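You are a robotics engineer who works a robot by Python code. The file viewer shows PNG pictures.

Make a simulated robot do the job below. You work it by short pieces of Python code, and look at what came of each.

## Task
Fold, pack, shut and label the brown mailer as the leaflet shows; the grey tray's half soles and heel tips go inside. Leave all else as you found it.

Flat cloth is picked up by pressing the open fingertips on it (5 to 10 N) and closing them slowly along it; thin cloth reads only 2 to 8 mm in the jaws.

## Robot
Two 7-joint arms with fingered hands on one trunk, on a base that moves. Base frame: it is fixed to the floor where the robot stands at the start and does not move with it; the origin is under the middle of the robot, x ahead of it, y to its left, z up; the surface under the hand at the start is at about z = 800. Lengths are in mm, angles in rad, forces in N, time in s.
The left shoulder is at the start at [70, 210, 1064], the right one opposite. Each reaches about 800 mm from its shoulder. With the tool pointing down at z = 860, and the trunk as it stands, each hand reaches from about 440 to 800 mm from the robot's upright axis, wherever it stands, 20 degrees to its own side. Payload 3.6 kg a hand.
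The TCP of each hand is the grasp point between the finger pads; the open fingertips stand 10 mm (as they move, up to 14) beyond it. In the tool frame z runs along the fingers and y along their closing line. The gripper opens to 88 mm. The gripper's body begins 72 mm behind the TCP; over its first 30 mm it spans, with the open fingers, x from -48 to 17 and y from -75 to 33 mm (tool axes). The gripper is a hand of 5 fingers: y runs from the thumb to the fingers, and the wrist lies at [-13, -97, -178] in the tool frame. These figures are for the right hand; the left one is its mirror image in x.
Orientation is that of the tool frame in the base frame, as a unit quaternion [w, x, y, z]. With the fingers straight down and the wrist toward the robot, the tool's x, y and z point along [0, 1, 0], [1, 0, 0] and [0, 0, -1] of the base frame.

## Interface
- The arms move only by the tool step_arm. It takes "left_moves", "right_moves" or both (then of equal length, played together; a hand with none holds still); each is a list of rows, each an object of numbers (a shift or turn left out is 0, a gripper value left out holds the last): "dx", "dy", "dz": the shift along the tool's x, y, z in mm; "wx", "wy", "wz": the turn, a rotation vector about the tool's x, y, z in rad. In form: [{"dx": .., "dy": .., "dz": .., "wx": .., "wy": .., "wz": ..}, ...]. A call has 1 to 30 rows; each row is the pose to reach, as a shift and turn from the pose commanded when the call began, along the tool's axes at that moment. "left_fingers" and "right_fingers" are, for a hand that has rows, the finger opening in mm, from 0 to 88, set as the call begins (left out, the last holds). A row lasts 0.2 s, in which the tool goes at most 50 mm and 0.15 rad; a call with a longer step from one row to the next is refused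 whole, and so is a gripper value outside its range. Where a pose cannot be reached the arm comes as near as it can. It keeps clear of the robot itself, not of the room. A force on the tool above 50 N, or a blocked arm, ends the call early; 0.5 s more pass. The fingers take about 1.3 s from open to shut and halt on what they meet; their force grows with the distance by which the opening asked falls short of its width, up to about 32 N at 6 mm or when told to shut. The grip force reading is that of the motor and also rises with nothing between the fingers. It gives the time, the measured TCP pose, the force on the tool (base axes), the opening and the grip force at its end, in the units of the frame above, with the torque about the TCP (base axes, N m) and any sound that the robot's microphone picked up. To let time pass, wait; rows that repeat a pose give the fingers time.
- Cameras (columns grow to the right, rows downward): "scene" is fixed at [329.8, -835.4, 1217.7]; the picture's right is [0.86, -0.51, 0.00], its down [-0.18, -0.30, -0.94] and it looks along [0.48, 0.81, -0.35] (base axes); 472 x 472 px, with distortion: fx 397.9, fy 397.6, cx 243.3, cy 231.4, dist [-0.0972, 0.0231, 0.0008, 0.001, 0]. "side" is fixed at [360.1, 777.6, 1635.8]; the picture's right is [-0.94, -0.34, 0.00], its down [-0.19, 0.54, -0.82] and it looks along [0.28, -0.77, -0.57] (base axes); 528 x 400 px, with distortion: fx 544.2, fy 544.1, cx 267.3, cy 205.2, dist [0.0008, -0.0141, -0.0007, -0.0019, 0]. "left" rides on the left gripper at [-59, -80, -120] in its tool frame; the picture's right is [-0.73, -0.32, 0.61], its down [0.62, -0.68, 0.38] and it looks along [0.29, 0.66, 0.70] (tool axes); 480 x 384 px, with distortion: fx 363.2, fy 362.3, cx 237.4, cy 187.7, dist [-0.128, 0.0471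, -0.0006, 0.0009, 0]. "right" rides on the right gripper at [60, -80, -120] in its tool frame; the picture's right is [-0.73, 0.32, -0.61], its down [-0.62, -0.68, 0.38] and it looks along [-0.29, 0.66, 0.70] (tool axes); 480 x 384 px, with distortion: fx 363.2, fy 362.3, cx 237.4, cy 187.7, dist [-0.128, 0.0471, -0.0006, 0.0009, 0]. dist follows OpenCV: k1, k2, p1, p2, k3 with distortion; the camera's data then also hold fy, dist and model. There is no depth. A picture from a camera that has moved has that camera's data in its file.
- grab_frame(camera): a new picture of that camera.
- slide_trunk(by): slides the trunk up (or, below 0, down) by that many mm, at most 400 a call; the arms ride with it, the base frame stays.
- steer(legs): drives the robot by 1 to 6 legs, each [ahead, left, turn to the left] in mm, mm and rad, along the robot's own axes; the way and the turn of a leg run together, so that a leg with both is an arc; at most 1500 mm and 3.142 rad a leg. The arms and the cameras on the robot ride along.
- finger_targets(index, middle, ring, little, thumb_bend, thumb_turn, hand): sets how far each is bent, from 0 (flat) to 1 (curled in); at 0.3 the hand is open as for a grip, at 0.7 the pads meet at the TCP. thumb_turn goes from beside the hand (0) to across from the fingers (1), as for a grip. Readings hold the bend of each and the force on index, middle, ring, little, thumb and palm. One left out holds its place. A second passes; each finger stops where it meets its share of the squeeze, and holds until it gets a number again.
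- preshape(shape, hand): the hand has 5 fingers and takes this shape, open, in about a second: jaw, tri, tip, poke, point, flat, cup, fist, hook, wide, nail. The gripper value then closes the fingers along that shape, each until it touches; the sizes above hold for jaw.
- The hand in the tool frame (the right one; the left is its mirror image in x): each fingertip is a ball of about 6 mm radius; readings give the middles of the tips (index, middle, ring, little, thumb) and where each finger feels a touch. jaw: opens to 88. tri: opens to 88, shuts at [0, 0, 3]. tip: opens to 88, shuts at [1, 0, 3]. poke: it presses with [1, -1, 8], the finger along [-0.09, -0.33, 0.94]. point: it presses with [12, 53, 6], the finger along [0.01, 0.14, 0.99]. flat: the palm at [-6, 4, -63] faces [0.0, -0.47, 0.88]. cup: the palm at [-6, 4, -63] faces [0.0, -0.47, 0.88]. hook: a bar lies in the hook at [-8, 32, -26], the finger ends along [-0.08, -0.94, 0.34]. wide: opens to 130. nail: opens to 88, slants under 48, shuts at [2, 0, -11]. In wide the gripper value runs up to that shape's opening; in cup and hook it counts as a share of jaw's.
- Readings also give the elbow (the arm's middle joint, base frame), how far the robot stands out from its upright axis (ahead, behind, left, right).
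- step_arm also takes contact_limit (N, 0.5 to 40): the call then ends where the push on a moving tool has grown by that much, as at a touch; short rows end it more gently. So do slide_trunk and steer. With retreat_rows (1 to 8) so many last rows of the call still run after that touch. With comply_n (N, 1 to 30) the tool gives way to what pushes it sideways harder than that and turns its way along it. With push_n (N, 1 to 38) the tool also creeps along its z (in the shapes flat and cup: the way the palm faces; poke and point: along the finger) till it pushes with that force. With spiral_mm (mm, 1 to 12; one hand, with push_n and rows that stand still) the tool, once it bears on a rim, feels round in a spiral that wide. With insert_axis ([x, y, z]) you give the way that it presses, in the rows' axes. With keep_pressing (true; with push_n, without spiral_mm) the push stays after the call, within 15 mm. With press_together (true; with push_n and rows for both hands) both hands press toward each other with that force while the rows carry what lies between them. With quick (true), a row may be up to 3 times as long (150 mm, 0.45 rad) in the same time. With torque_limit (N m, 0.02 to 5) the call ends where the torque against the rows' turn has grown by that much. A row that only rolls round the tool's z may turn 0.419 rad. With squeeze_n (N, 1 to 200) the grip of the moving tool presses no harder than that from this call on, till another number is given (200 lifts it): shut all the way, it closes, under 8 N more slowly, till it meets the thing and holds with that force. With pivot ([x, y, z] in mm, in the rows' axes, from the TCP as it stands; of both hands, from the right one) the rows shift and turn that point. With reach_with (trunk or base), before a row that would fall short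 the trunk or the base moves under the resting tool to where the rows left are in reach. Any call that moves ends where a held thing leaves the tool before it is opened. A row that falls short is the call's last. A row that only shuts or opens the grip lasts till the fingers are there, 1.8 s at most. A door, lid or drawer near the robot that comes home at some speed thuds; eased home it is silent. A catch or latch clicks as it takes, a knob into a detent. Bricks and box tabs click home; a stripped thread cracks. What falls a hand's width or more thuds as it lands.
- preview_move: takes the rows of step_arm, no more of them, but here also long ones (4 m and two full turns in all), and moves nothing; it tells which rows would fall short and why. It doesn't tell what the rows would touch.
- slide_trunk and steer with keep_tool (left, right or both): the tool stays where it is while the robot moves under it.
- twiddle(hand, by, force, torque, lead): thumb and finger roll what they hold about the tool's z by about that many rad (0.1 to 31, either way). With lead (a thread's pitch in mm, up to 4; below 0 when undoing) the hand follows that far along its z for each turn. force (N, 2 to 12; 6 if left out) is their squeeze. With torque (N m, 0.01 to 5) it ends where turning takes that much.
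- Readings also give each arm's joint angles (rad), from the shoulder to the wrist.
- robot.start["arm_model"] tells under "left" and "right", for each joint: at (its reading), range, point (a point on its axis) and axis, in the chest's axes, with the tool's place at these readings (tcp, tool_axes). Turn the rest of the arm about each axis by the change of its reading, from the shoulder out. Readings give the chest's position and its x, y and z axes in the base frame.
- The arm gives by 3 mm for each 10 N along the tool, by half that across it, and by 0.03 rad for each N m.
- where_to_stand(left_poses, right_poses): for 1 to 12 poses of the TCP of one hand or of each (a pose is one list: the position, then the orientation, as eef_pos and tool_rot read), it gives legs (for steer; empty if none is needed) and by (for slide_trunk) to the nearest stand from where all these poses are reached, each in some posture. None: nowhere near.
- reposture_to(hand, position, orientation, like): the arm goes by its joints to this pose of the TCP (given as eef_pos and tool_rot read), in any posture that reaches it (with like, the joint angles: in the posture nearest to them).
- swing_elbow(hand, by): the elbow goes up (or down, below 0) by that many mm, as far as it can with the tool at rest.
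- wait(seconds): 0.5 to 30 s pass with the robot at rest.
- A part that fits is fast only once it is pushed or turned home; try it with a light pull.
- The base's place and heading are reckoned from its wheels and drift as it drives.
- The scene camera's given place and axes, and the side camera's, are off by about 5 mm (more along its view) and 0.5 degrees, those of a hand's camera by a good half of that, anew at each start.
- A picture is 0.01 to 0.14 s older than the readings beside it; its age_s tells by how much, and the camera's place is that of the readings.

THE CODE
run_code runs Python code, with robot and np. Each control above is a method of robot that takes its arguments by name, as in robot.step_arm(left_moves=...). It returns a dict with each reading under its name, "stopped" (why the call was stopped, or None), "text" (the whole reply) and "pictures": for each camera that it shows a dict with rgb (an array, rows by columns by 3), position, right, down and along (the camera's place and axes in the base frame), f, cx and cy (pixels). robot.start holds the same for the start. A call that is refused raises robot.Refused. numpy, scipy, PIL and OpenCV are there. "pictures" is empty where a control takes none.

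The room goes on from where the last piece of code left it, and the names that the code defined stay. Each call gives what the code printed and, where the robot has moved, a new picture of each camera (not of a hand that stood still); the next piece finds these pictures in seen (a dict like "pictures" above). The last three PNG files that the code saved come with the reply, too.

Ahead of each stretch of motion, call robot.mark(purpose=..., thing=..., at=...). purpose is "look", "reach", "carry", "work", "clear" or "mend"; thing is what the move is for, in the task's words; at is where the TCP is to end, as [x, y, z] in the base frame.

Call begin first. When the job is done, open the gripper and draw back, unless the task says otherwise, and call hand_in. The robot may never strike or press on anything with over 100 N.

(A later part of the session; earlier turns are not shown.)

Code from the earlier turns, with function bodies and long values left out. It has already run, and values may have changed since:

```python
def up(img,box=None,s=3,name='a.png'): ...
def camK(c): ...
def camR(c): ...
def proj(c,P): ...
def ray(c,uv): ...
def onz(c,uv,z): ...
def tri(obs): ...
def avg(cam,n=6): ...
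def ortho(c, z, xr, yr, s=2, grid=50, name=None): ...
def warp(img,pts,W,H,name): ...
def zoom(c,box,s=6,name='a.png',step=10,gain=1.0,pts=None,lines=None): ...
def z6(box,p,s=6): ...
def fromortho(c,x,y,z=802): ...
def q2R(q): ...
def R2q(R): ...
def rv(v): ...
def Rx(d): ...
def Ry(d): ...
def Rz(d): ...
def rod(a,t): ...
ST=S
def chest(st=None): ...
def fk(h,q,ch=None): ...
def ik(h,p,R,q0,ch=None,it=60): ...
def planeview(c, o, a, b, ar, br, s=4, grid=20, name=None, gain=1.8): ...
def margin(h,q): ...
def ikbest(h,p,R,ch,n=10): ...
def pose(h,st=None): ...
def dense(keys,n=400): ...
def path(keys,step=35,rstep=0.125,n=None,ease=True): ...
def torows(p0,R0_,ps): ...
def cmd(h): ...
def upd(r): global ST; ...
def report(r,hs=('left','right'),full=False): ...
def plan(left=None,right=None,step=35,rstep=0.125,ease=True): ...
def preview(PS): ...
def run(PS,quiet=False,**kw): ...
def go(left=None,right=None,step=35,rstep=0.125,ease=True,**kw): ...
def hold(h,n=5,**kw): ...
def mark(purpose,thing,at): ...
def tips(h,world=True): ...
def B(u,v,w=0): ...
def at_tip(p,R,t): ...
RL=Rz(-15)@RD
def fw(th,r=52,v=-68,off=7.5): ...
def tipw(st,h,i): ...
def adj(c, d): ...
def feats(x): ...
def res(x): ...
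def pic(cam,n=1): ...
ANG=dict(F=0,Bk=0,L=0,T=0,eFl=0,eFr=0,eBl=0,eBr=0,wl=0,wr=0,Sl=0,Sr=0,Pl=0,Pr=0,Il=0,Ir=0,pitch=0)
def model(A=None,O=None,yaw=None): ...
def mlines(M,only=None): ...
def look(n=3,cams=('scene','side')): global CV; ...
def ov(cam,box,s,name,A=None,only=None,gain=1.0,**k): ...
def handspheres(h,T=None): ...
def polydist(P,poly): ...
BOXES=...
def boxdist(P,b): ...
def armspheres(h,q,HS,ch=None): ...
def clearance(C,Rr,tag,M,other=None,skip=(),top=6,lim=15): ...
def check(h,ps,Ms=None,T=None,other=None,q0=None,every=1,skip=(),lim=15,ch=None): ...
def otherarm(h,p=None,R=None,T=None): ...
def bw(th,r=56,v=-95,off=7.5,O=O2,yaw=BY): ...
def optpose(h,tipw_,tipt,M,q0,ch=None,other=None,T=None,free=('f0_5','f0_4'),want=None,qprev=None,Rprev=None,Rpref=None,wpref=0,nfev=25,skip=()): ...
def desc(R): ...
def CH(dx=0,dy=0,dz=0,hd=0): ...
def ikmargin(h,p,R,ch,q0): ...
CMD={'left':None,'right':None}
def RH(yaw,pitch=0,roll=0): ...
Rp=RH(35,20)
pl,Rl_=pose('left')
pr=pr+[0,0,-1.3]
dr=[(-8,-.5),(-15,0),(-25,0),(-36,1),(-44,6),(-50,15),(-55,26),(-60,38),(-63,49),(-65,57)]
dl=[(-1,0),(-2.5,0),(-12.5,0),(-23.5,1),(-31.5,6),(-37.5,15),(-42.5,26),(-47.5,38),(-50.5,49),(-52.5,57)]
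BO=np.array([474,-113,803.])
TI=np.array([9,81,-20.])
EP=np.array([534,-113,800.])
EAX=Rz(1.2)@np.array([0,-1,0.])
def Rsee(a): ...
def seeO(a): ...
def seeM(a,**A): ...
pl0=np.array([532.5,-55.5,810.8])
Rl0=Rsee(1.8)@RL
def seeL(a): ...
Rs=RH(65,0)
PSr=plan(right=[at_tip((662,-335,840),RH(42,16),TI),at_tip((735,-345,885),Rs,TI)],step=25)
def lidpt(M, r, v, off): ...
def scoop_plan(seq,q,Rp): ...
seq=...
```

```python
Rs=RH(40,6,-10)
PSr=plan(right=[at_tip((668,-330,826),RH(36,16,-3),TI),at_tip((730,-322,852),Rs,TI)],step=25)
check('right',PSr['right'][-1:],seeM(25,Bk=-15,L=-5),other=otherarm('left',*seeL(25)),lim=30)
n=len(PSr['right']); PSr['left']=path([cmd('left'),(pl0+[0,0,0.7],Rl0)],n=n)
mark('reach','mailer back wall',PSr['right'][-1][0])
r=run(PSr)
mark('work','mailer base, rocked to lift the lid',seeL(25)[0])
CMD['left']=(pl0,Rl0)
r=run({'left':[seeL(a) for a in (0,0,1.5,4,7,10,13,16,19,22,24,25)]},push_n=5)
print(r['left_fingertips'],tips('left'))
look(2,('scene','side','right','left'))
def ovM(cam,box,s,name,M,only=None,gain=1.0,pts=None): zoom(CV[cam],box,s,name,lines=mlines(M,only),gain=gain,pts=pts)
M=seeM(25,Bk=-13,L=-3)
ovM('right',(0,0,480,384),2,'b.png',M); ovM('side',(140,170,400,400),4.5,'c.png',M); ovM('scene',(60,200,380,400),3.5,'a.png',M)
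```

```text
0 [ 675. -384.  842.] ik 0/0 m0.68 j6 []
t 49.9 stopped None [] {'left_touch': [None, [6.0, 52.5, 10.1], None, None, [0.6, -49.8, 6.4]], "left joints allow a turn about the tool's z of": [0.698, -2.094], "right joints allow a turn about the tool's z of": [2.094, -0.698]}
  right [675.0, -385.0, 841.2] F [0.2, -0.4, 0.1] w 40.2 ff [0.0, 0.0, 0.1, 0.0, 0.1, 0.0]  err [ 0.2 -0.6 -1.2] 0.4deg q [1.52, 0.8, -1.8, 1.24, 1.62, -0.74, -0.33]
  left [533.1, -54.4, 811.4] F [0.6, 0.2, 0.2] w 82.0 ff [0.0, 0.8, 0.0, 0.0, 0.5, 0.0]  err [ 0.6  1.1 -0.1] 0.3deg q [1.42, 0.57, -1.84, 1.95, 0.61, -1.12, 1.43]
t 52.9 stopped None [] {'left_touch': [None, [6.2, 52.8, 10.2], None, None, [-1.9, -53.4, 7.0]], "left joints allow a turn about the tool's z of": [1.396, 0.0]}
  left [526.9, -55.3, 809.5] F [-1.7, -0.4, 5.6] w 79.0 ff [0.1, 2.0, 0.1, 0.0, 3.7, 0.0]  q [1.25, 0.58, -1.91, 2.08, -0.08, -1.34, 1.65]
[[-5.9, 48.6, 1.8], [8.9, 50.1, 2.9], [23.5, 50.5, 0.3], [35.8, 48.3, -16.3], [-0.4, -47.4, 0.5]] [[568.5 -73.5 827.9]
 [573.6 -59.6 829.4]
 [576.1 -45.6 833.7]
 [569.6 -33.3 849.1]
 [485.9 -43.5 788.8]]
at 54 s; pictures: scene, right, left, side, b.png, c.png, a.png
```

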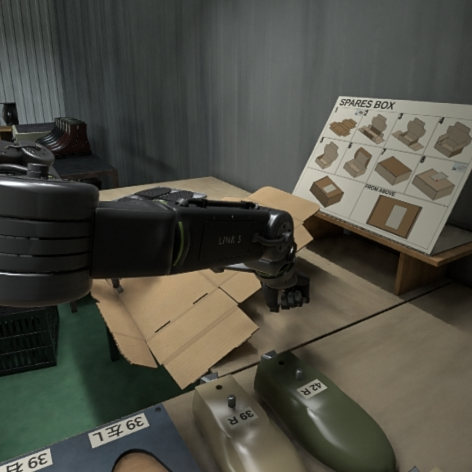

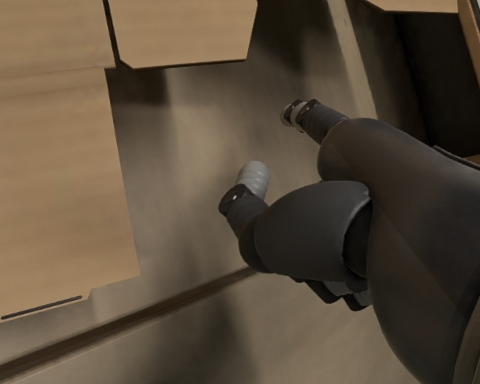

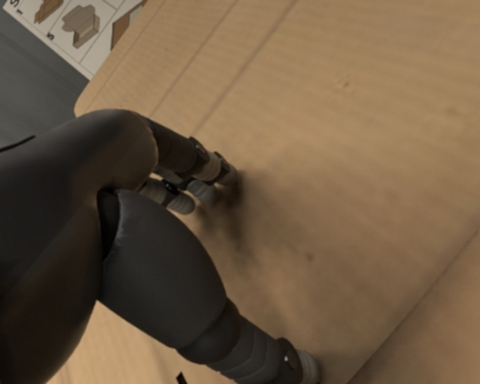

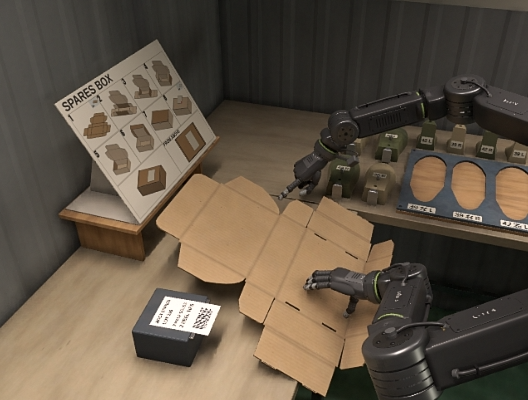

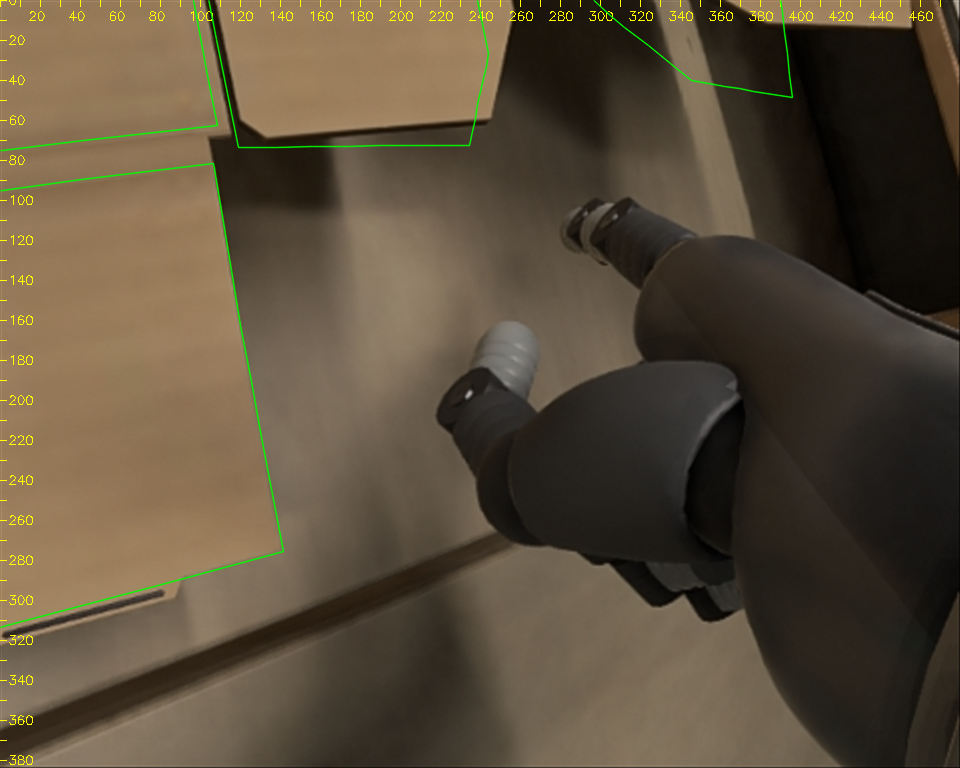

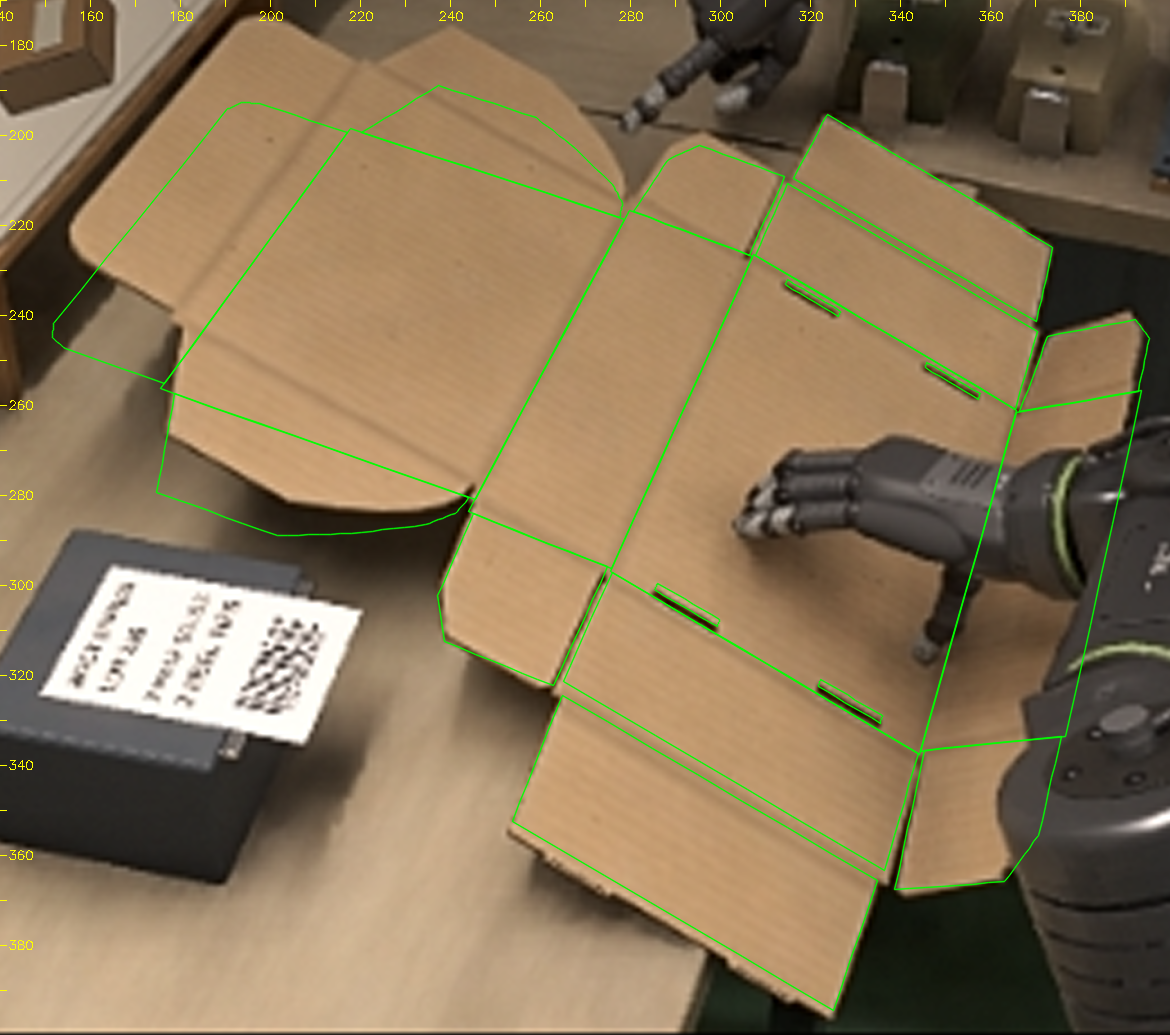

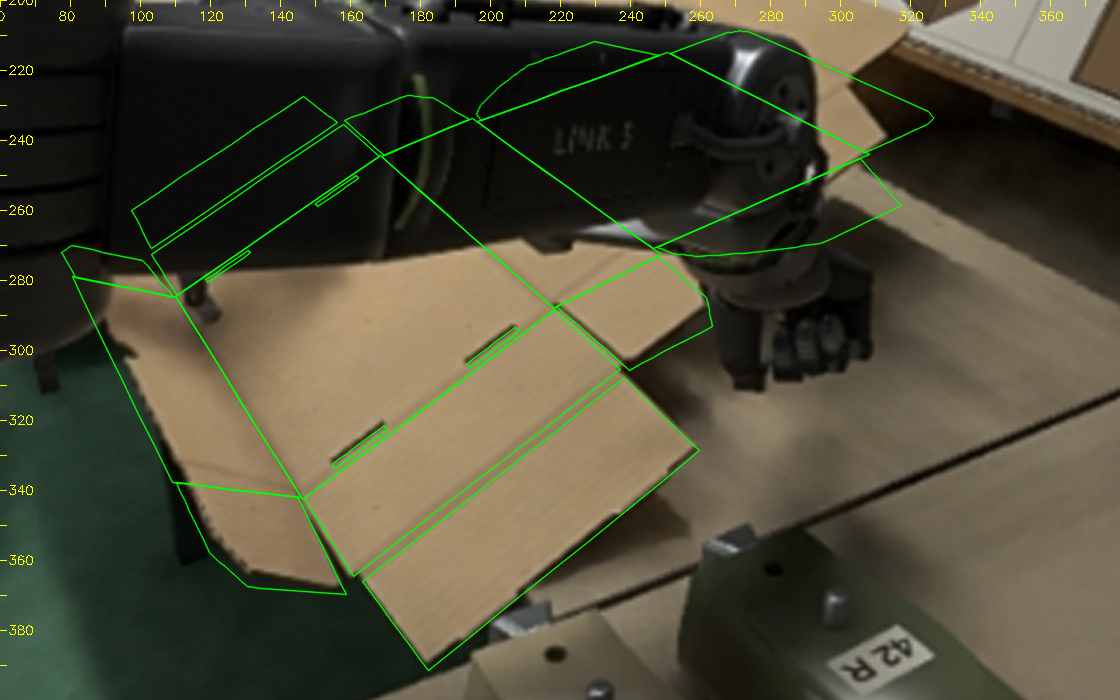

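```python
BO=np.array([474,-112,803.]); BY=1.3; ANG['F']=57
M=seeM(25,Bk=-2.5,L=-0.5)
ovM('right',(0,0,480,384),2,'b.png',M); ovM('side',(140,170,400,400),4.5,'c.png',M)
seq=[(25,-2.5,0,90,-170,38),(25,-2.5,0,82,-114,30),(25,0,0,82,-114,8),(13,20,0,82,-114,8),(0,42,0,80,-114,8),(0,60,0,74,-110,8),(0,80,0,62,-103,7),(0,100,0,57,-98,7),(0,120,0,57,-95,7),(0,142,0,57,-95,7)]
SP=scoop_plan(seq,np.array(ST['right_joint angles']),RH(60,0,-12))
```

```text
(25, -2.5, 90, -170) [ 728.6 -276.3  844.4] yaw 57 pitch 1 roll -14 c1 m0.70 q4 1.08 []
(25, -2.5, 82, -114) [ 716.9 -220.5  848.8] yaw 77 pitch -3 roll -13 c14 m0.39 q4 0.69 [(-1.1, 'wr', 'f0_2'), (2.2, 'eBr', 'f4_2')]
(25, 0, 82, -114) [ 707.4 -220.7  872.5] yaw 81 pitch 9 roll -11 c6 m0.27 q4 0.71 [(-4.5, 'wr', 'f0_4'), (-0.4, 'L', 'f0_4'), (2.5, 'eBr', 'f4_5')]
(13, 20, 82, -114) [ 710.6 -220.7  862.9] yaw 80 pitch 9 roll -12 c2 m0.32 q4 0.72 [(-4.8, 'wr', 'f0_4'), (-0.6, 'L', 'f0_4')]
(0, 42, 80, -114) [ 705.8 -220.8  849.5] yaw 79 pitch 8 roll -14 c3 m0.40 q4 0.83 [(-5.3, 'wr', 'f0_4'), (-0.7, 'L', 'f0_4')]
(0, 60, 74, -110) [ 685.2 -217.2  862.3] yaw 73 pitch -6 roll -5 c20 m0.41 q4 0.95 [(-7.4, 'wr', 'f0_4'), (-2.1, 'L', 'f0_4'), (1.4, 'Bk', 'f0_5'), (2.3, 'eBr', 'f4_5')]
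(0, 80, 62, -103) [ 658.9 -210.8  862.6] yaw 77 pitch -7 roll 3 c42 m0.25 q4 0.84 [(-7.2, 'wr', 'f0_2'), (-1.7, 'L', 'f0_4'), (-1.6, 'Bk', 'f0_4'), (1.2, 'eBr', 'f4_4')]
(0, 100, 57, -98) [ 638.2 -206.3  860.6] yaw 97 pitch -2 roll -8 c14 m0.24 q4 0.76 [(0.4, 'Bk', 'f0_5'), (0.8, 'eBr', 'f4_5'), (2.6, 'L', 'f0_4')]
(0, 120, 57, -95) [ 618.5 -203.7  856.6] yaw 99 pitch -1 roll -7 c0 m0.26 q4 0.88 [(0.8, 'Bk', 'f0_5'), (3.7, 'eBr', 'f4_5')]
(0, 142, 57, -95) [ 599.9 -204.2  844.8] yaw 100 pitch -1 roll -7 c0 m0.31 q4 0.98 [(1.6, 'Bk', 'f0_5')]
at 54 s; pictures: b.png, c.png
```

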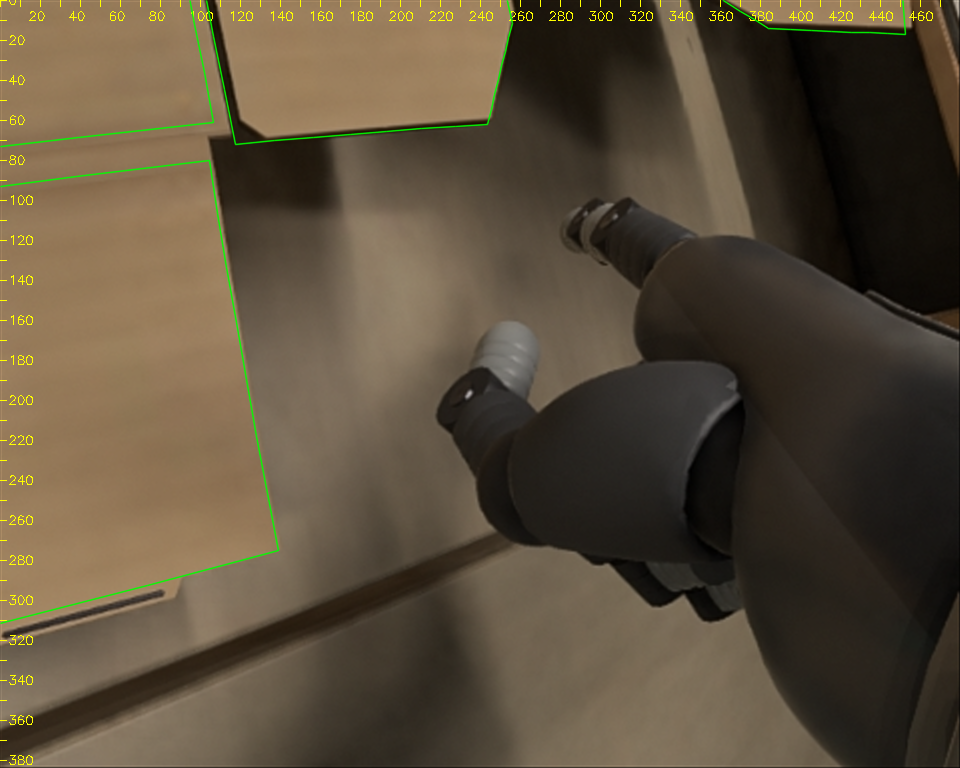

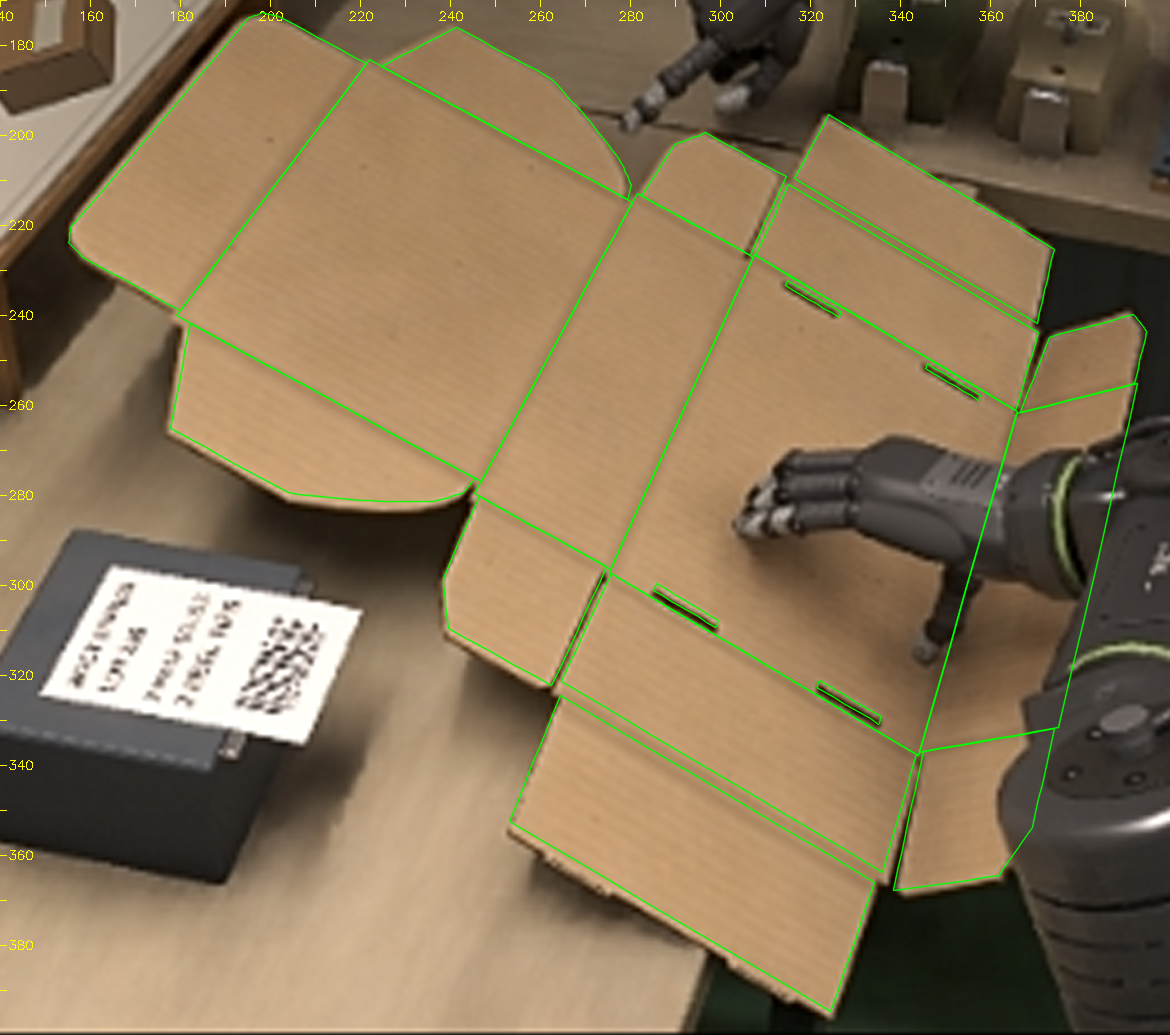

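```python
PS=plan(right=[at_tip((728,-276,845),RH(58,1,-13),TI),at_tip((716,-221,848),RH(78,-2,-13),TI),at_tip((709,-219,866),RH(80,3,-12),TI)],step=20)
preview(PS)
mark('reach','mailer back wall',PS['right'][-1][0])
r=run(PS); print(tips('right')[0],r['left_finger forces'])
mark('work','mailer back wall',seeL(0)[0])
p,R=pose('left'); CMD['left']=seeL(25)
r=run({'left':[seeL(a) for a in (24,22,19,16,13,10,7,4,1,-1.5,-2.5)]},push_n=9)
print(tips('left'),tips('right')[0],r['right_finger forces'],r['right_ft_force'])
look(2,('scene','side','right'))
M=model(dict(Bk=46))
ovM('right',(0,0,480,384),2,'b.png',M); ovM('side',(140,100,400,400),4,'c.png',M); ovM('scene',(60,140,380,400),3.5,'a.png',M)
```

```text
9 rows; every row is in reach
right fingertips at the last pose, as now bent (base frame): [[707.0, -219.0, 867.0], [703.0, -305.0, 902.0], [715.0, -309.0, 910.0], [724.0, -310.0, 915.0], [692.0, -272.0, 871.0]]
t 58.8 stopped None [] {'left_touch': [None, [7.9, 53.2, 9.0], None, None, [-1.0, -47.4, 7.8]], 'right_touch': [[8.6, 66.9, -41.6], None, None, None, [18.7, -4.9, -38.0]], "right joints allow a turn about the tool's z of": [0.524, -0.175]}
  right [705.6, -303.4, 852.3] F [0.9, -1.2, -1.4] w 41.1 ff [2.9, 0.0, 0.0, 0.0, 0.4, 0.1]  err [-2.  -1.6 -0.3] 0.4deg q [1.41, 0.5, -1.52, 0.77, 2.01, -1.06, -1.37]
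[ 705.5 -220.6  866.9] [0.0, 5.2, 0.0, 0.0, 0.5, 0.1]
t 62.0 stopped stopped in row 11 (right hand): the held thing left the tool; the commanded pose is now the measured one [] {'left_touch': [None, [8.8, 49.3, 11.1], None, None, None], 'right_touch': [[8.3, 73.5, -33.7], None, None, None, [19.1, 0.6, -34.0]], "left joints allow a turn about the tool's z of": [0.698, -1.92], 'stopped in row 11 (right hand)': 'the held thing left the tool; the commanded pose is now the measured one'}
  left [536.7, -54.7, 824.9] F [-3.3, 2.9, 8.0] w 82.1 ff [0.0, 8.5, 0.0, 0.0, 0.0, 0.0]  q [1.4, 0.6, -1.76, 1.97, 0.63, -1.15, 1.38]
[[582.3 -72.7 824.7]
 [584.6 -57.4 821.6]
 [591.5 -44.7 826.4]
 [591.9 -32.1 842.9]
 [488.6 -41.5 822.9]] [ 708.9 -218.4  865.4] [7.3, 0.0, 0.0, 0.0, 1.3, 0.0] [1.1, -2.6, -2.2]
at 63 s; pictures: scene, right, left, side, b.png, c.png, a.png
```

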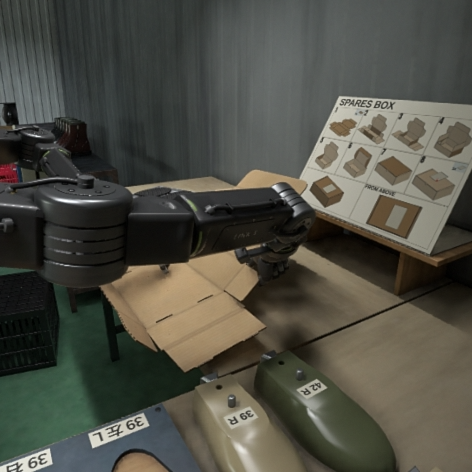

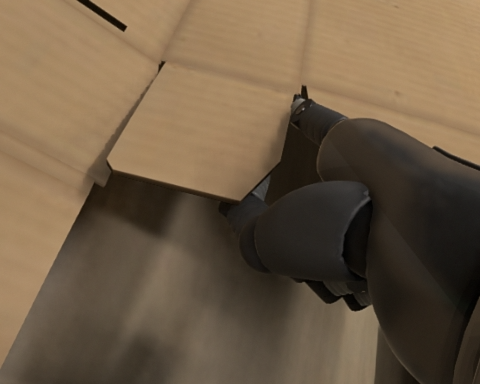

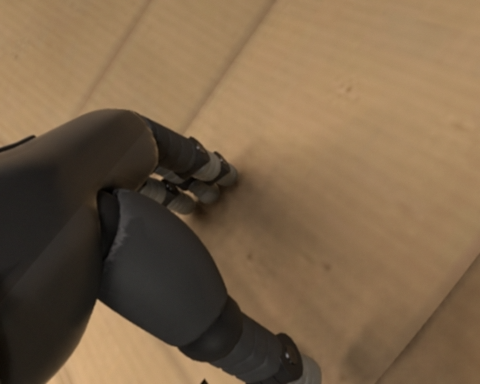

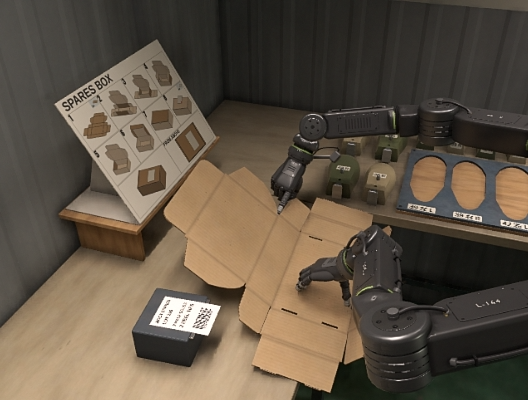

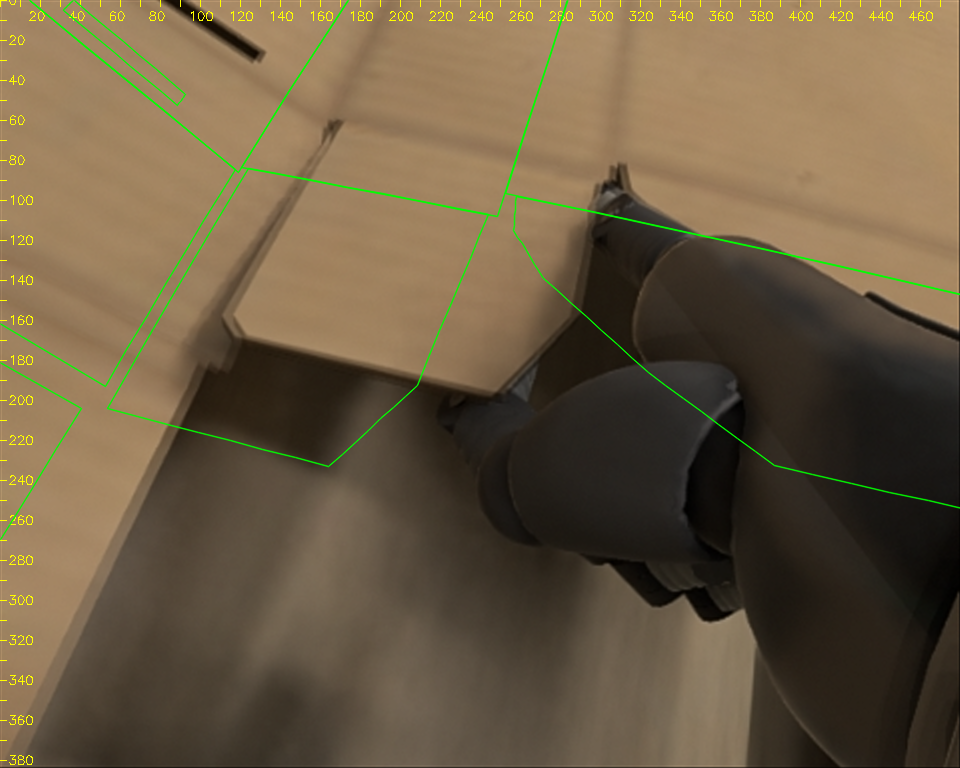

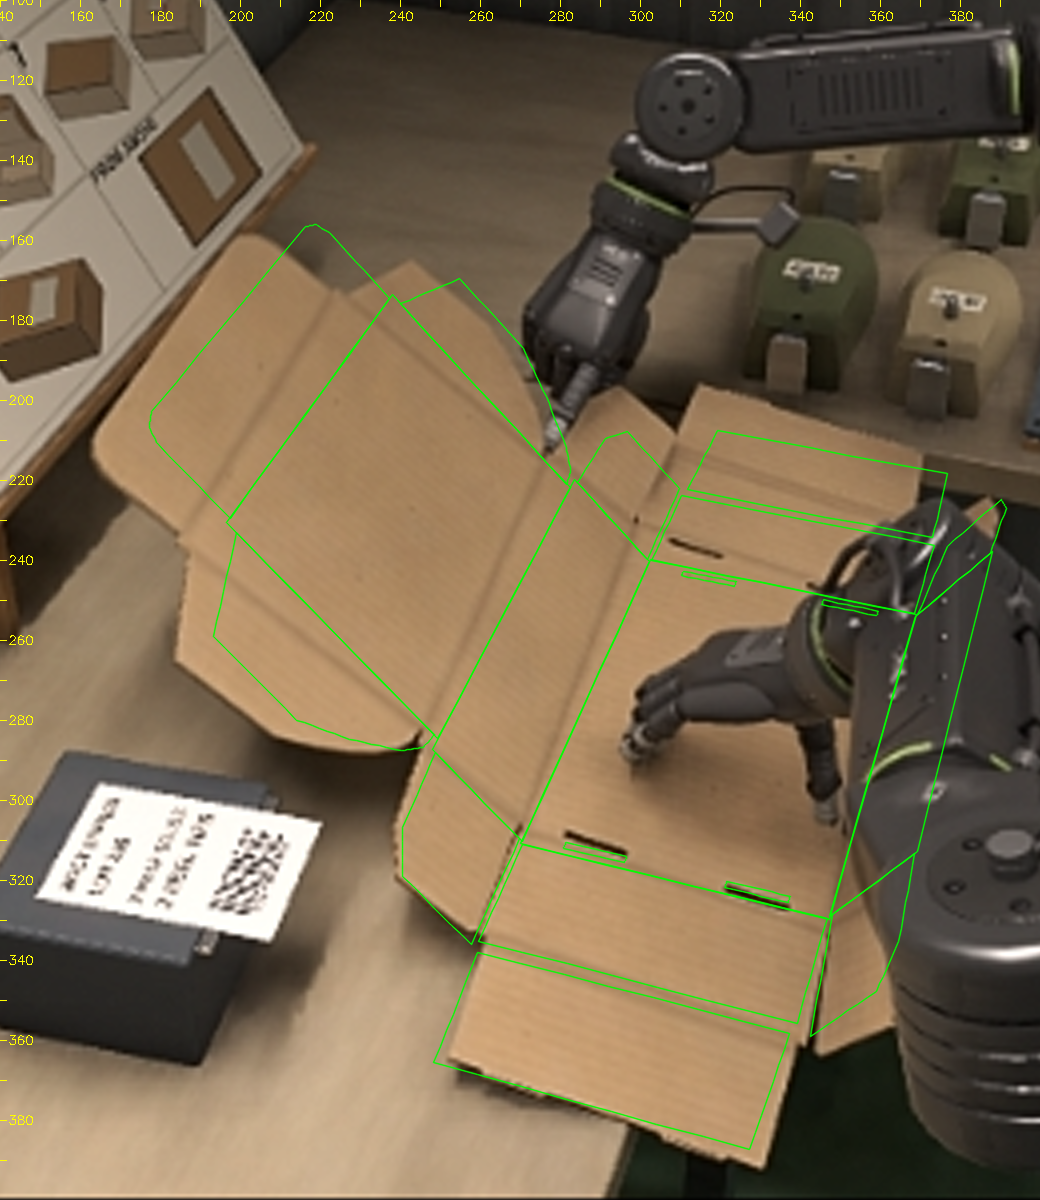

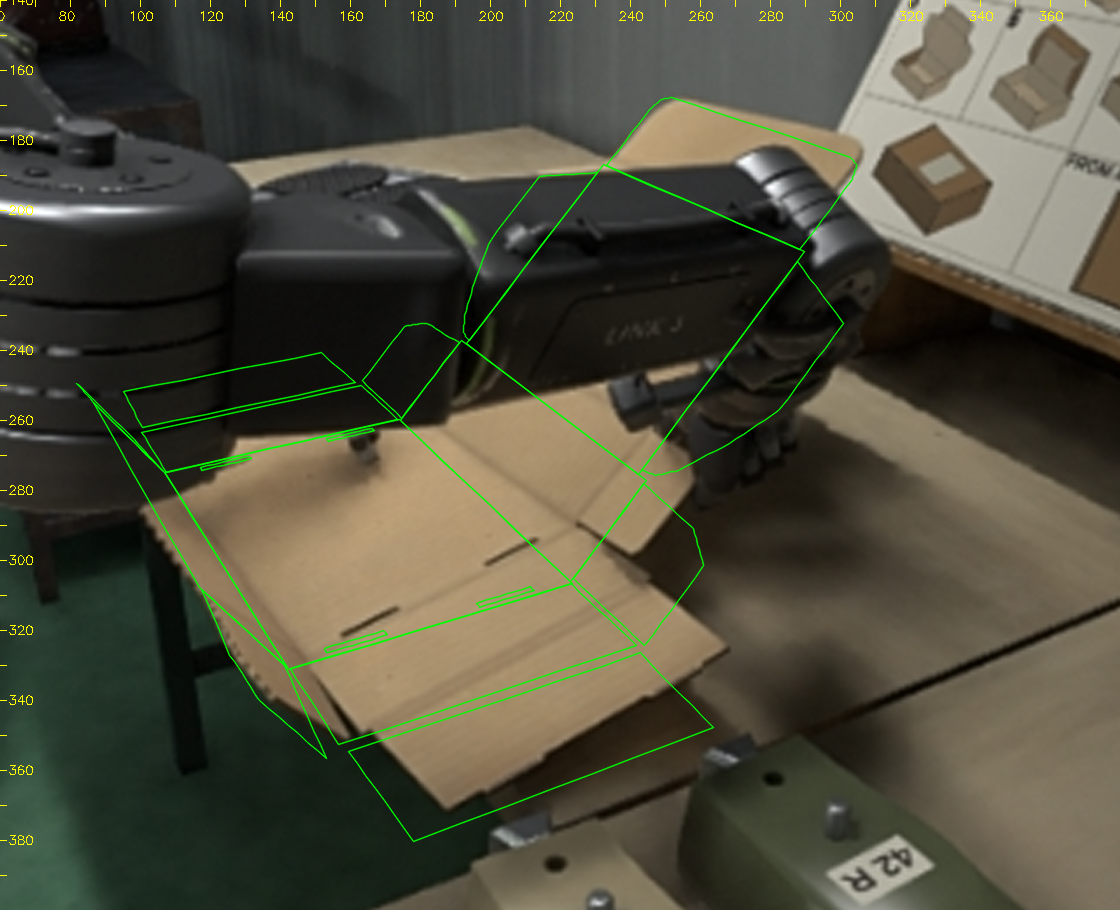

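```python
CMD={'left':None,'right':None}
r=hold('left',7,push_n=19,keep_pressing=True)
print(tips('left'),r['left_fingertips'],tips('right')[0],r['right_finger forces'],r['right_ft_force'])
look(2,('scene','side','right'))
M=model(dict(Bk=46),O=[482,-116,803],yaw=4)
ovM('right',(0,0,480,384),2,'b.png',M); ovM('side',(140,100,400,400),4,'c.png',M); ovM('scene',(60,140,380,400),3.5,'a.png',M)
```

```text
t 66.2 stopped stopped in row 4 (right hand): the held thing left the tool; the commanded pose is now the measured one [] {'left_mean force': [-0.77, 1.73, 7.39], 'left_touch': [None, [6.3, 51.2, 10.1], None, None, None], 'right_mean force': [-0.7, -4.55, -1.58], 'right_touch': [[10.1, 83.9, -22.5], None, None, None, None], "left joints allow a turn about the tool's z of": [0.698, -2.094], 'stopped in row 4 (right hand)': 'the held thing left the tool; the commanded pose is now the measured one'}
  left [537.6, -55.3, 821.0] F [-0.9, -0.2, 4.4] w 82.2 ff [0.0, 4.9, 0.1, 0.0, 0.0, 0.0]  q [1.39, 0.6, -1.76, 1.97, 0.61, -1.15, 1.38]
[[584.2 -73.  821.4]
 [587.4 -59.5 818.7]
 [592.4 -45.3 823.1]
 [592.6 -32.7 839.6]
 [489.5 -42.1 818.4]] [[-5.4, 49.5, 1.8], [8.5, 49.1, 4.6], [23.5, 50.5, 0.3], [35.8, 48.3, -16.3], [0.6, -49.9, 0.3]] [ 706.8 -227.4  860.8] [12.3, 0.0, 0.1, 0.0, 0.2, 0.1] [1.1, -5.3, -1.3]
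at 67 s; pictures: scene, right, side, b.png, c.png, a.png
```

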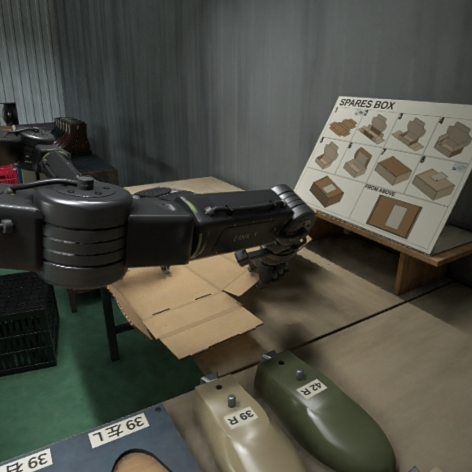

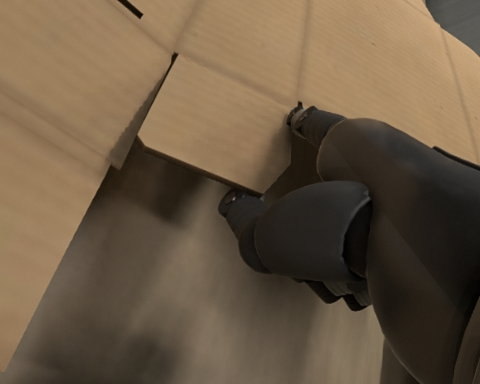

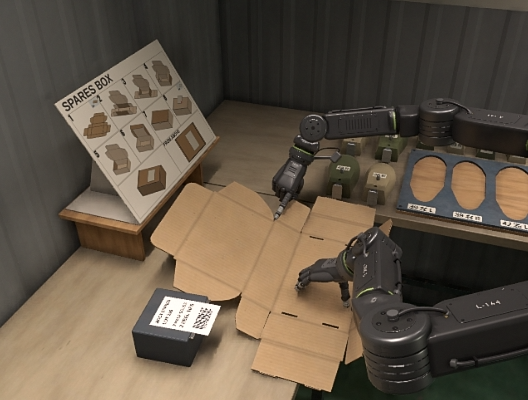

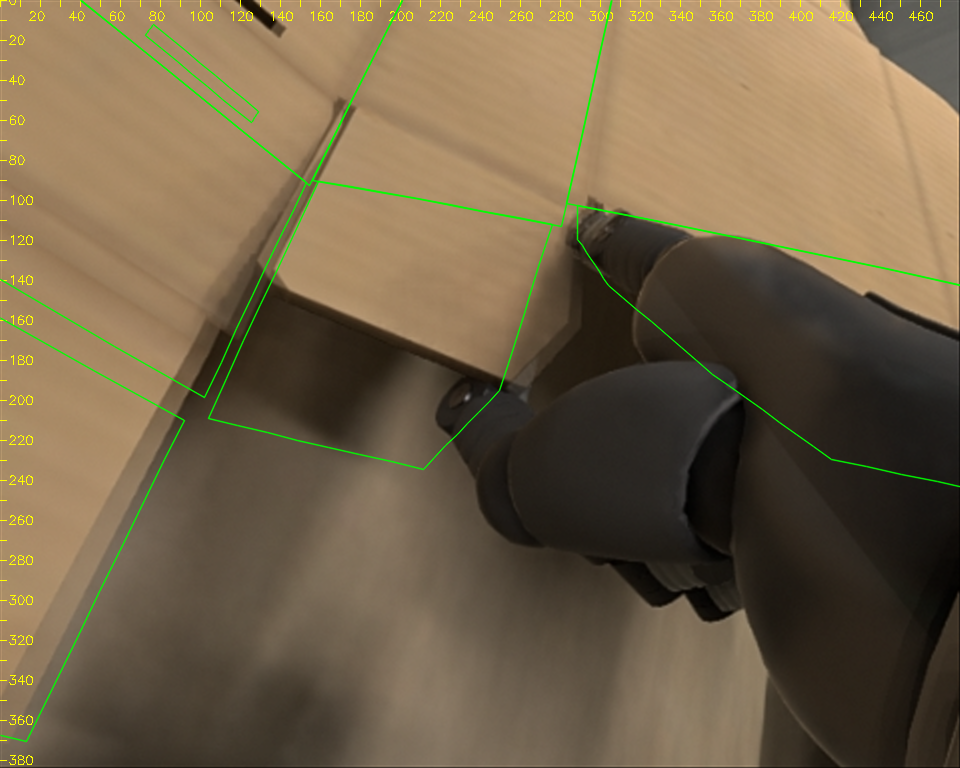

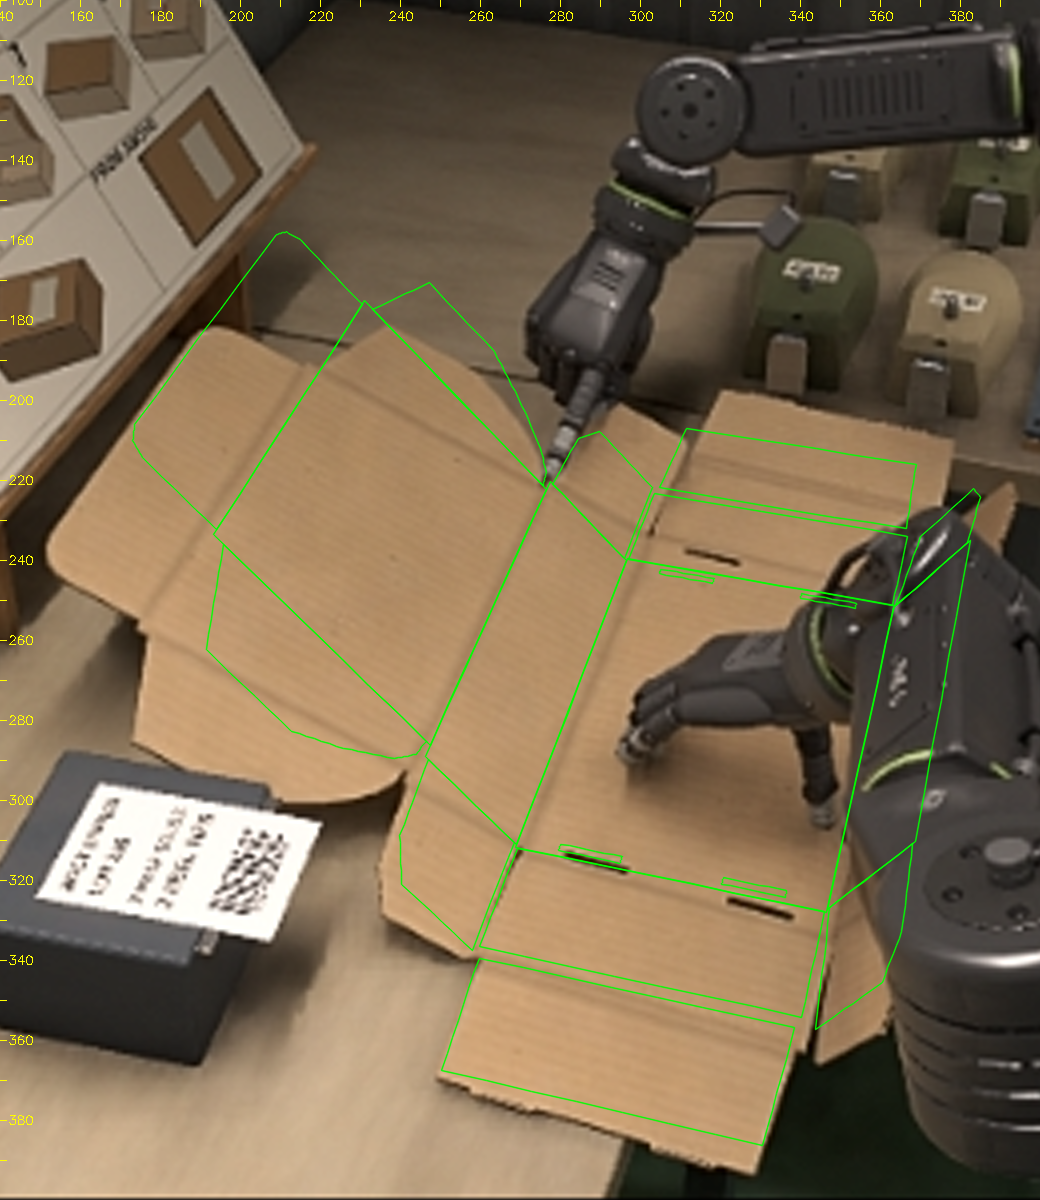

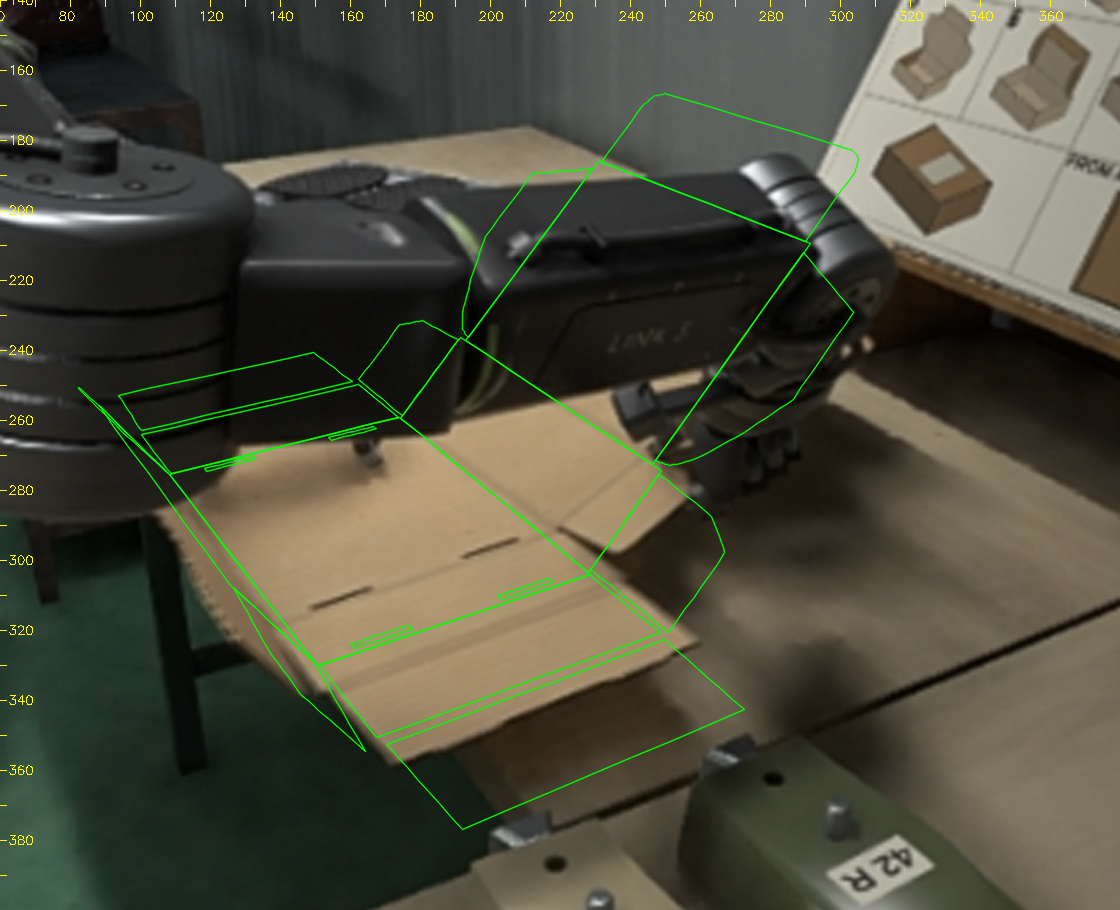

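```python
CMD={'left':None,'right':None}
pr,Rr_=pose('right'); pl,Rl_=pose('left')
tgt=at_tip((722,-318,850),RH(55,4,-10),TI)
mark('mend','mailer back wall',tgt[0])
PS=plan(right=[(pr+[0,-22,3],Rr_),(pr+[-2,-50,2],RH(74,3,-12)),tgt],step=14)
n=len(PS['right']); PS['left']=[(pl+[0,0,-min(1,(i+1)/4)*(pl[2]-812.5)],Rl_) for i in range(n)]
preview(PS)
r=run(PS)
print(tips('left'),r['left_fingertips'],tips('right')[0],r['right_finger forces'],r['right_ft_force'])
look(2,('scene','side','right','left'))
M=model(dict(Bk=10))
ovM('right',(0,0,480,384),2,'b.png',M); ovM('side',(140,150,400,400),4,'c.png',M); ovM('scene',(60,180,380,400),3.5,'a.png',M)
```

```text
8 rows; every row is in reach
left fingertips at the last pose, as now bent (base frame): [[584.0, -72.0, 811.0], [588.0, -60.0, 811.0], [592.0, -46.0, 814.0], [592.0, -32.0, 829.0], [489.0, -42.0, 809.0]]
right fingertips at the last pose, as now bent (base frame): [[723.0, -317.0, 851.0], [682.0, -391.0, 887.0], [691.0, -399.0, 894.0], [699.0, -404.0, 899.0], [684.0, -357.0, 855.0]]
t 67.7 stopped stopped in row 2 (right hand): the held thing left the tool; the commanded pose is now the measured one [] {'left_touch': [None, [5.9, 50.5, 9.8], None, None, None], 'right_touch': [[17.5, 81.7, -21.6], None, None, None, None], "left joints allow a turn about the tool's z of": [0.698, -2.094], "right joints allow a turn about the tool's z of": [0.524, -0.175], 'stopped in row 2 (right hand)': 'the held thing left the tool; the commanded pose is now the measured one'}
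  right [704.9, -308.5, 846.5] F [0.8, -1.4, -0.9] w 39.7 ff [6.2, 0.1, 0.0, 0.0, 0.1, 0.0]  q [1.4, 0.5, -1.53, 0.77, 1.99, -1.07, -1.37]
  left [536.4, -55.0, 822.2] F [-1.3, 0.5, 2.5] w 81.7 ff [0.0, 1.7, 0.0, 0.1, 0.0, 0.0]  q [1.39, 0.6, -1.76, 1.97, 0.61, -1.15, 1.38]
[[582.9 -72.9 822.6]
 [585.6 -57.3 820.5]
 [591.2 -45.2 824.3]
 [591.5 -32.6 840.8]
 [488.4 -41.7 819.6]] [[-5.4, 49.5, 1.8], [10.3, 48.0, 3.9], [23.5, 50.5, 0.3], [35.8, 48.3, -16.3], [0.6, -49.9, 0.3]] [ 697.4 -225.3  857.3] [6.2, 0.1, 0.0, 0.0, 0.1, 0.0] [0.8, -1.4, -0.9]
at 69 s; pictures: scene, side, b.png, c.png, a.png
```

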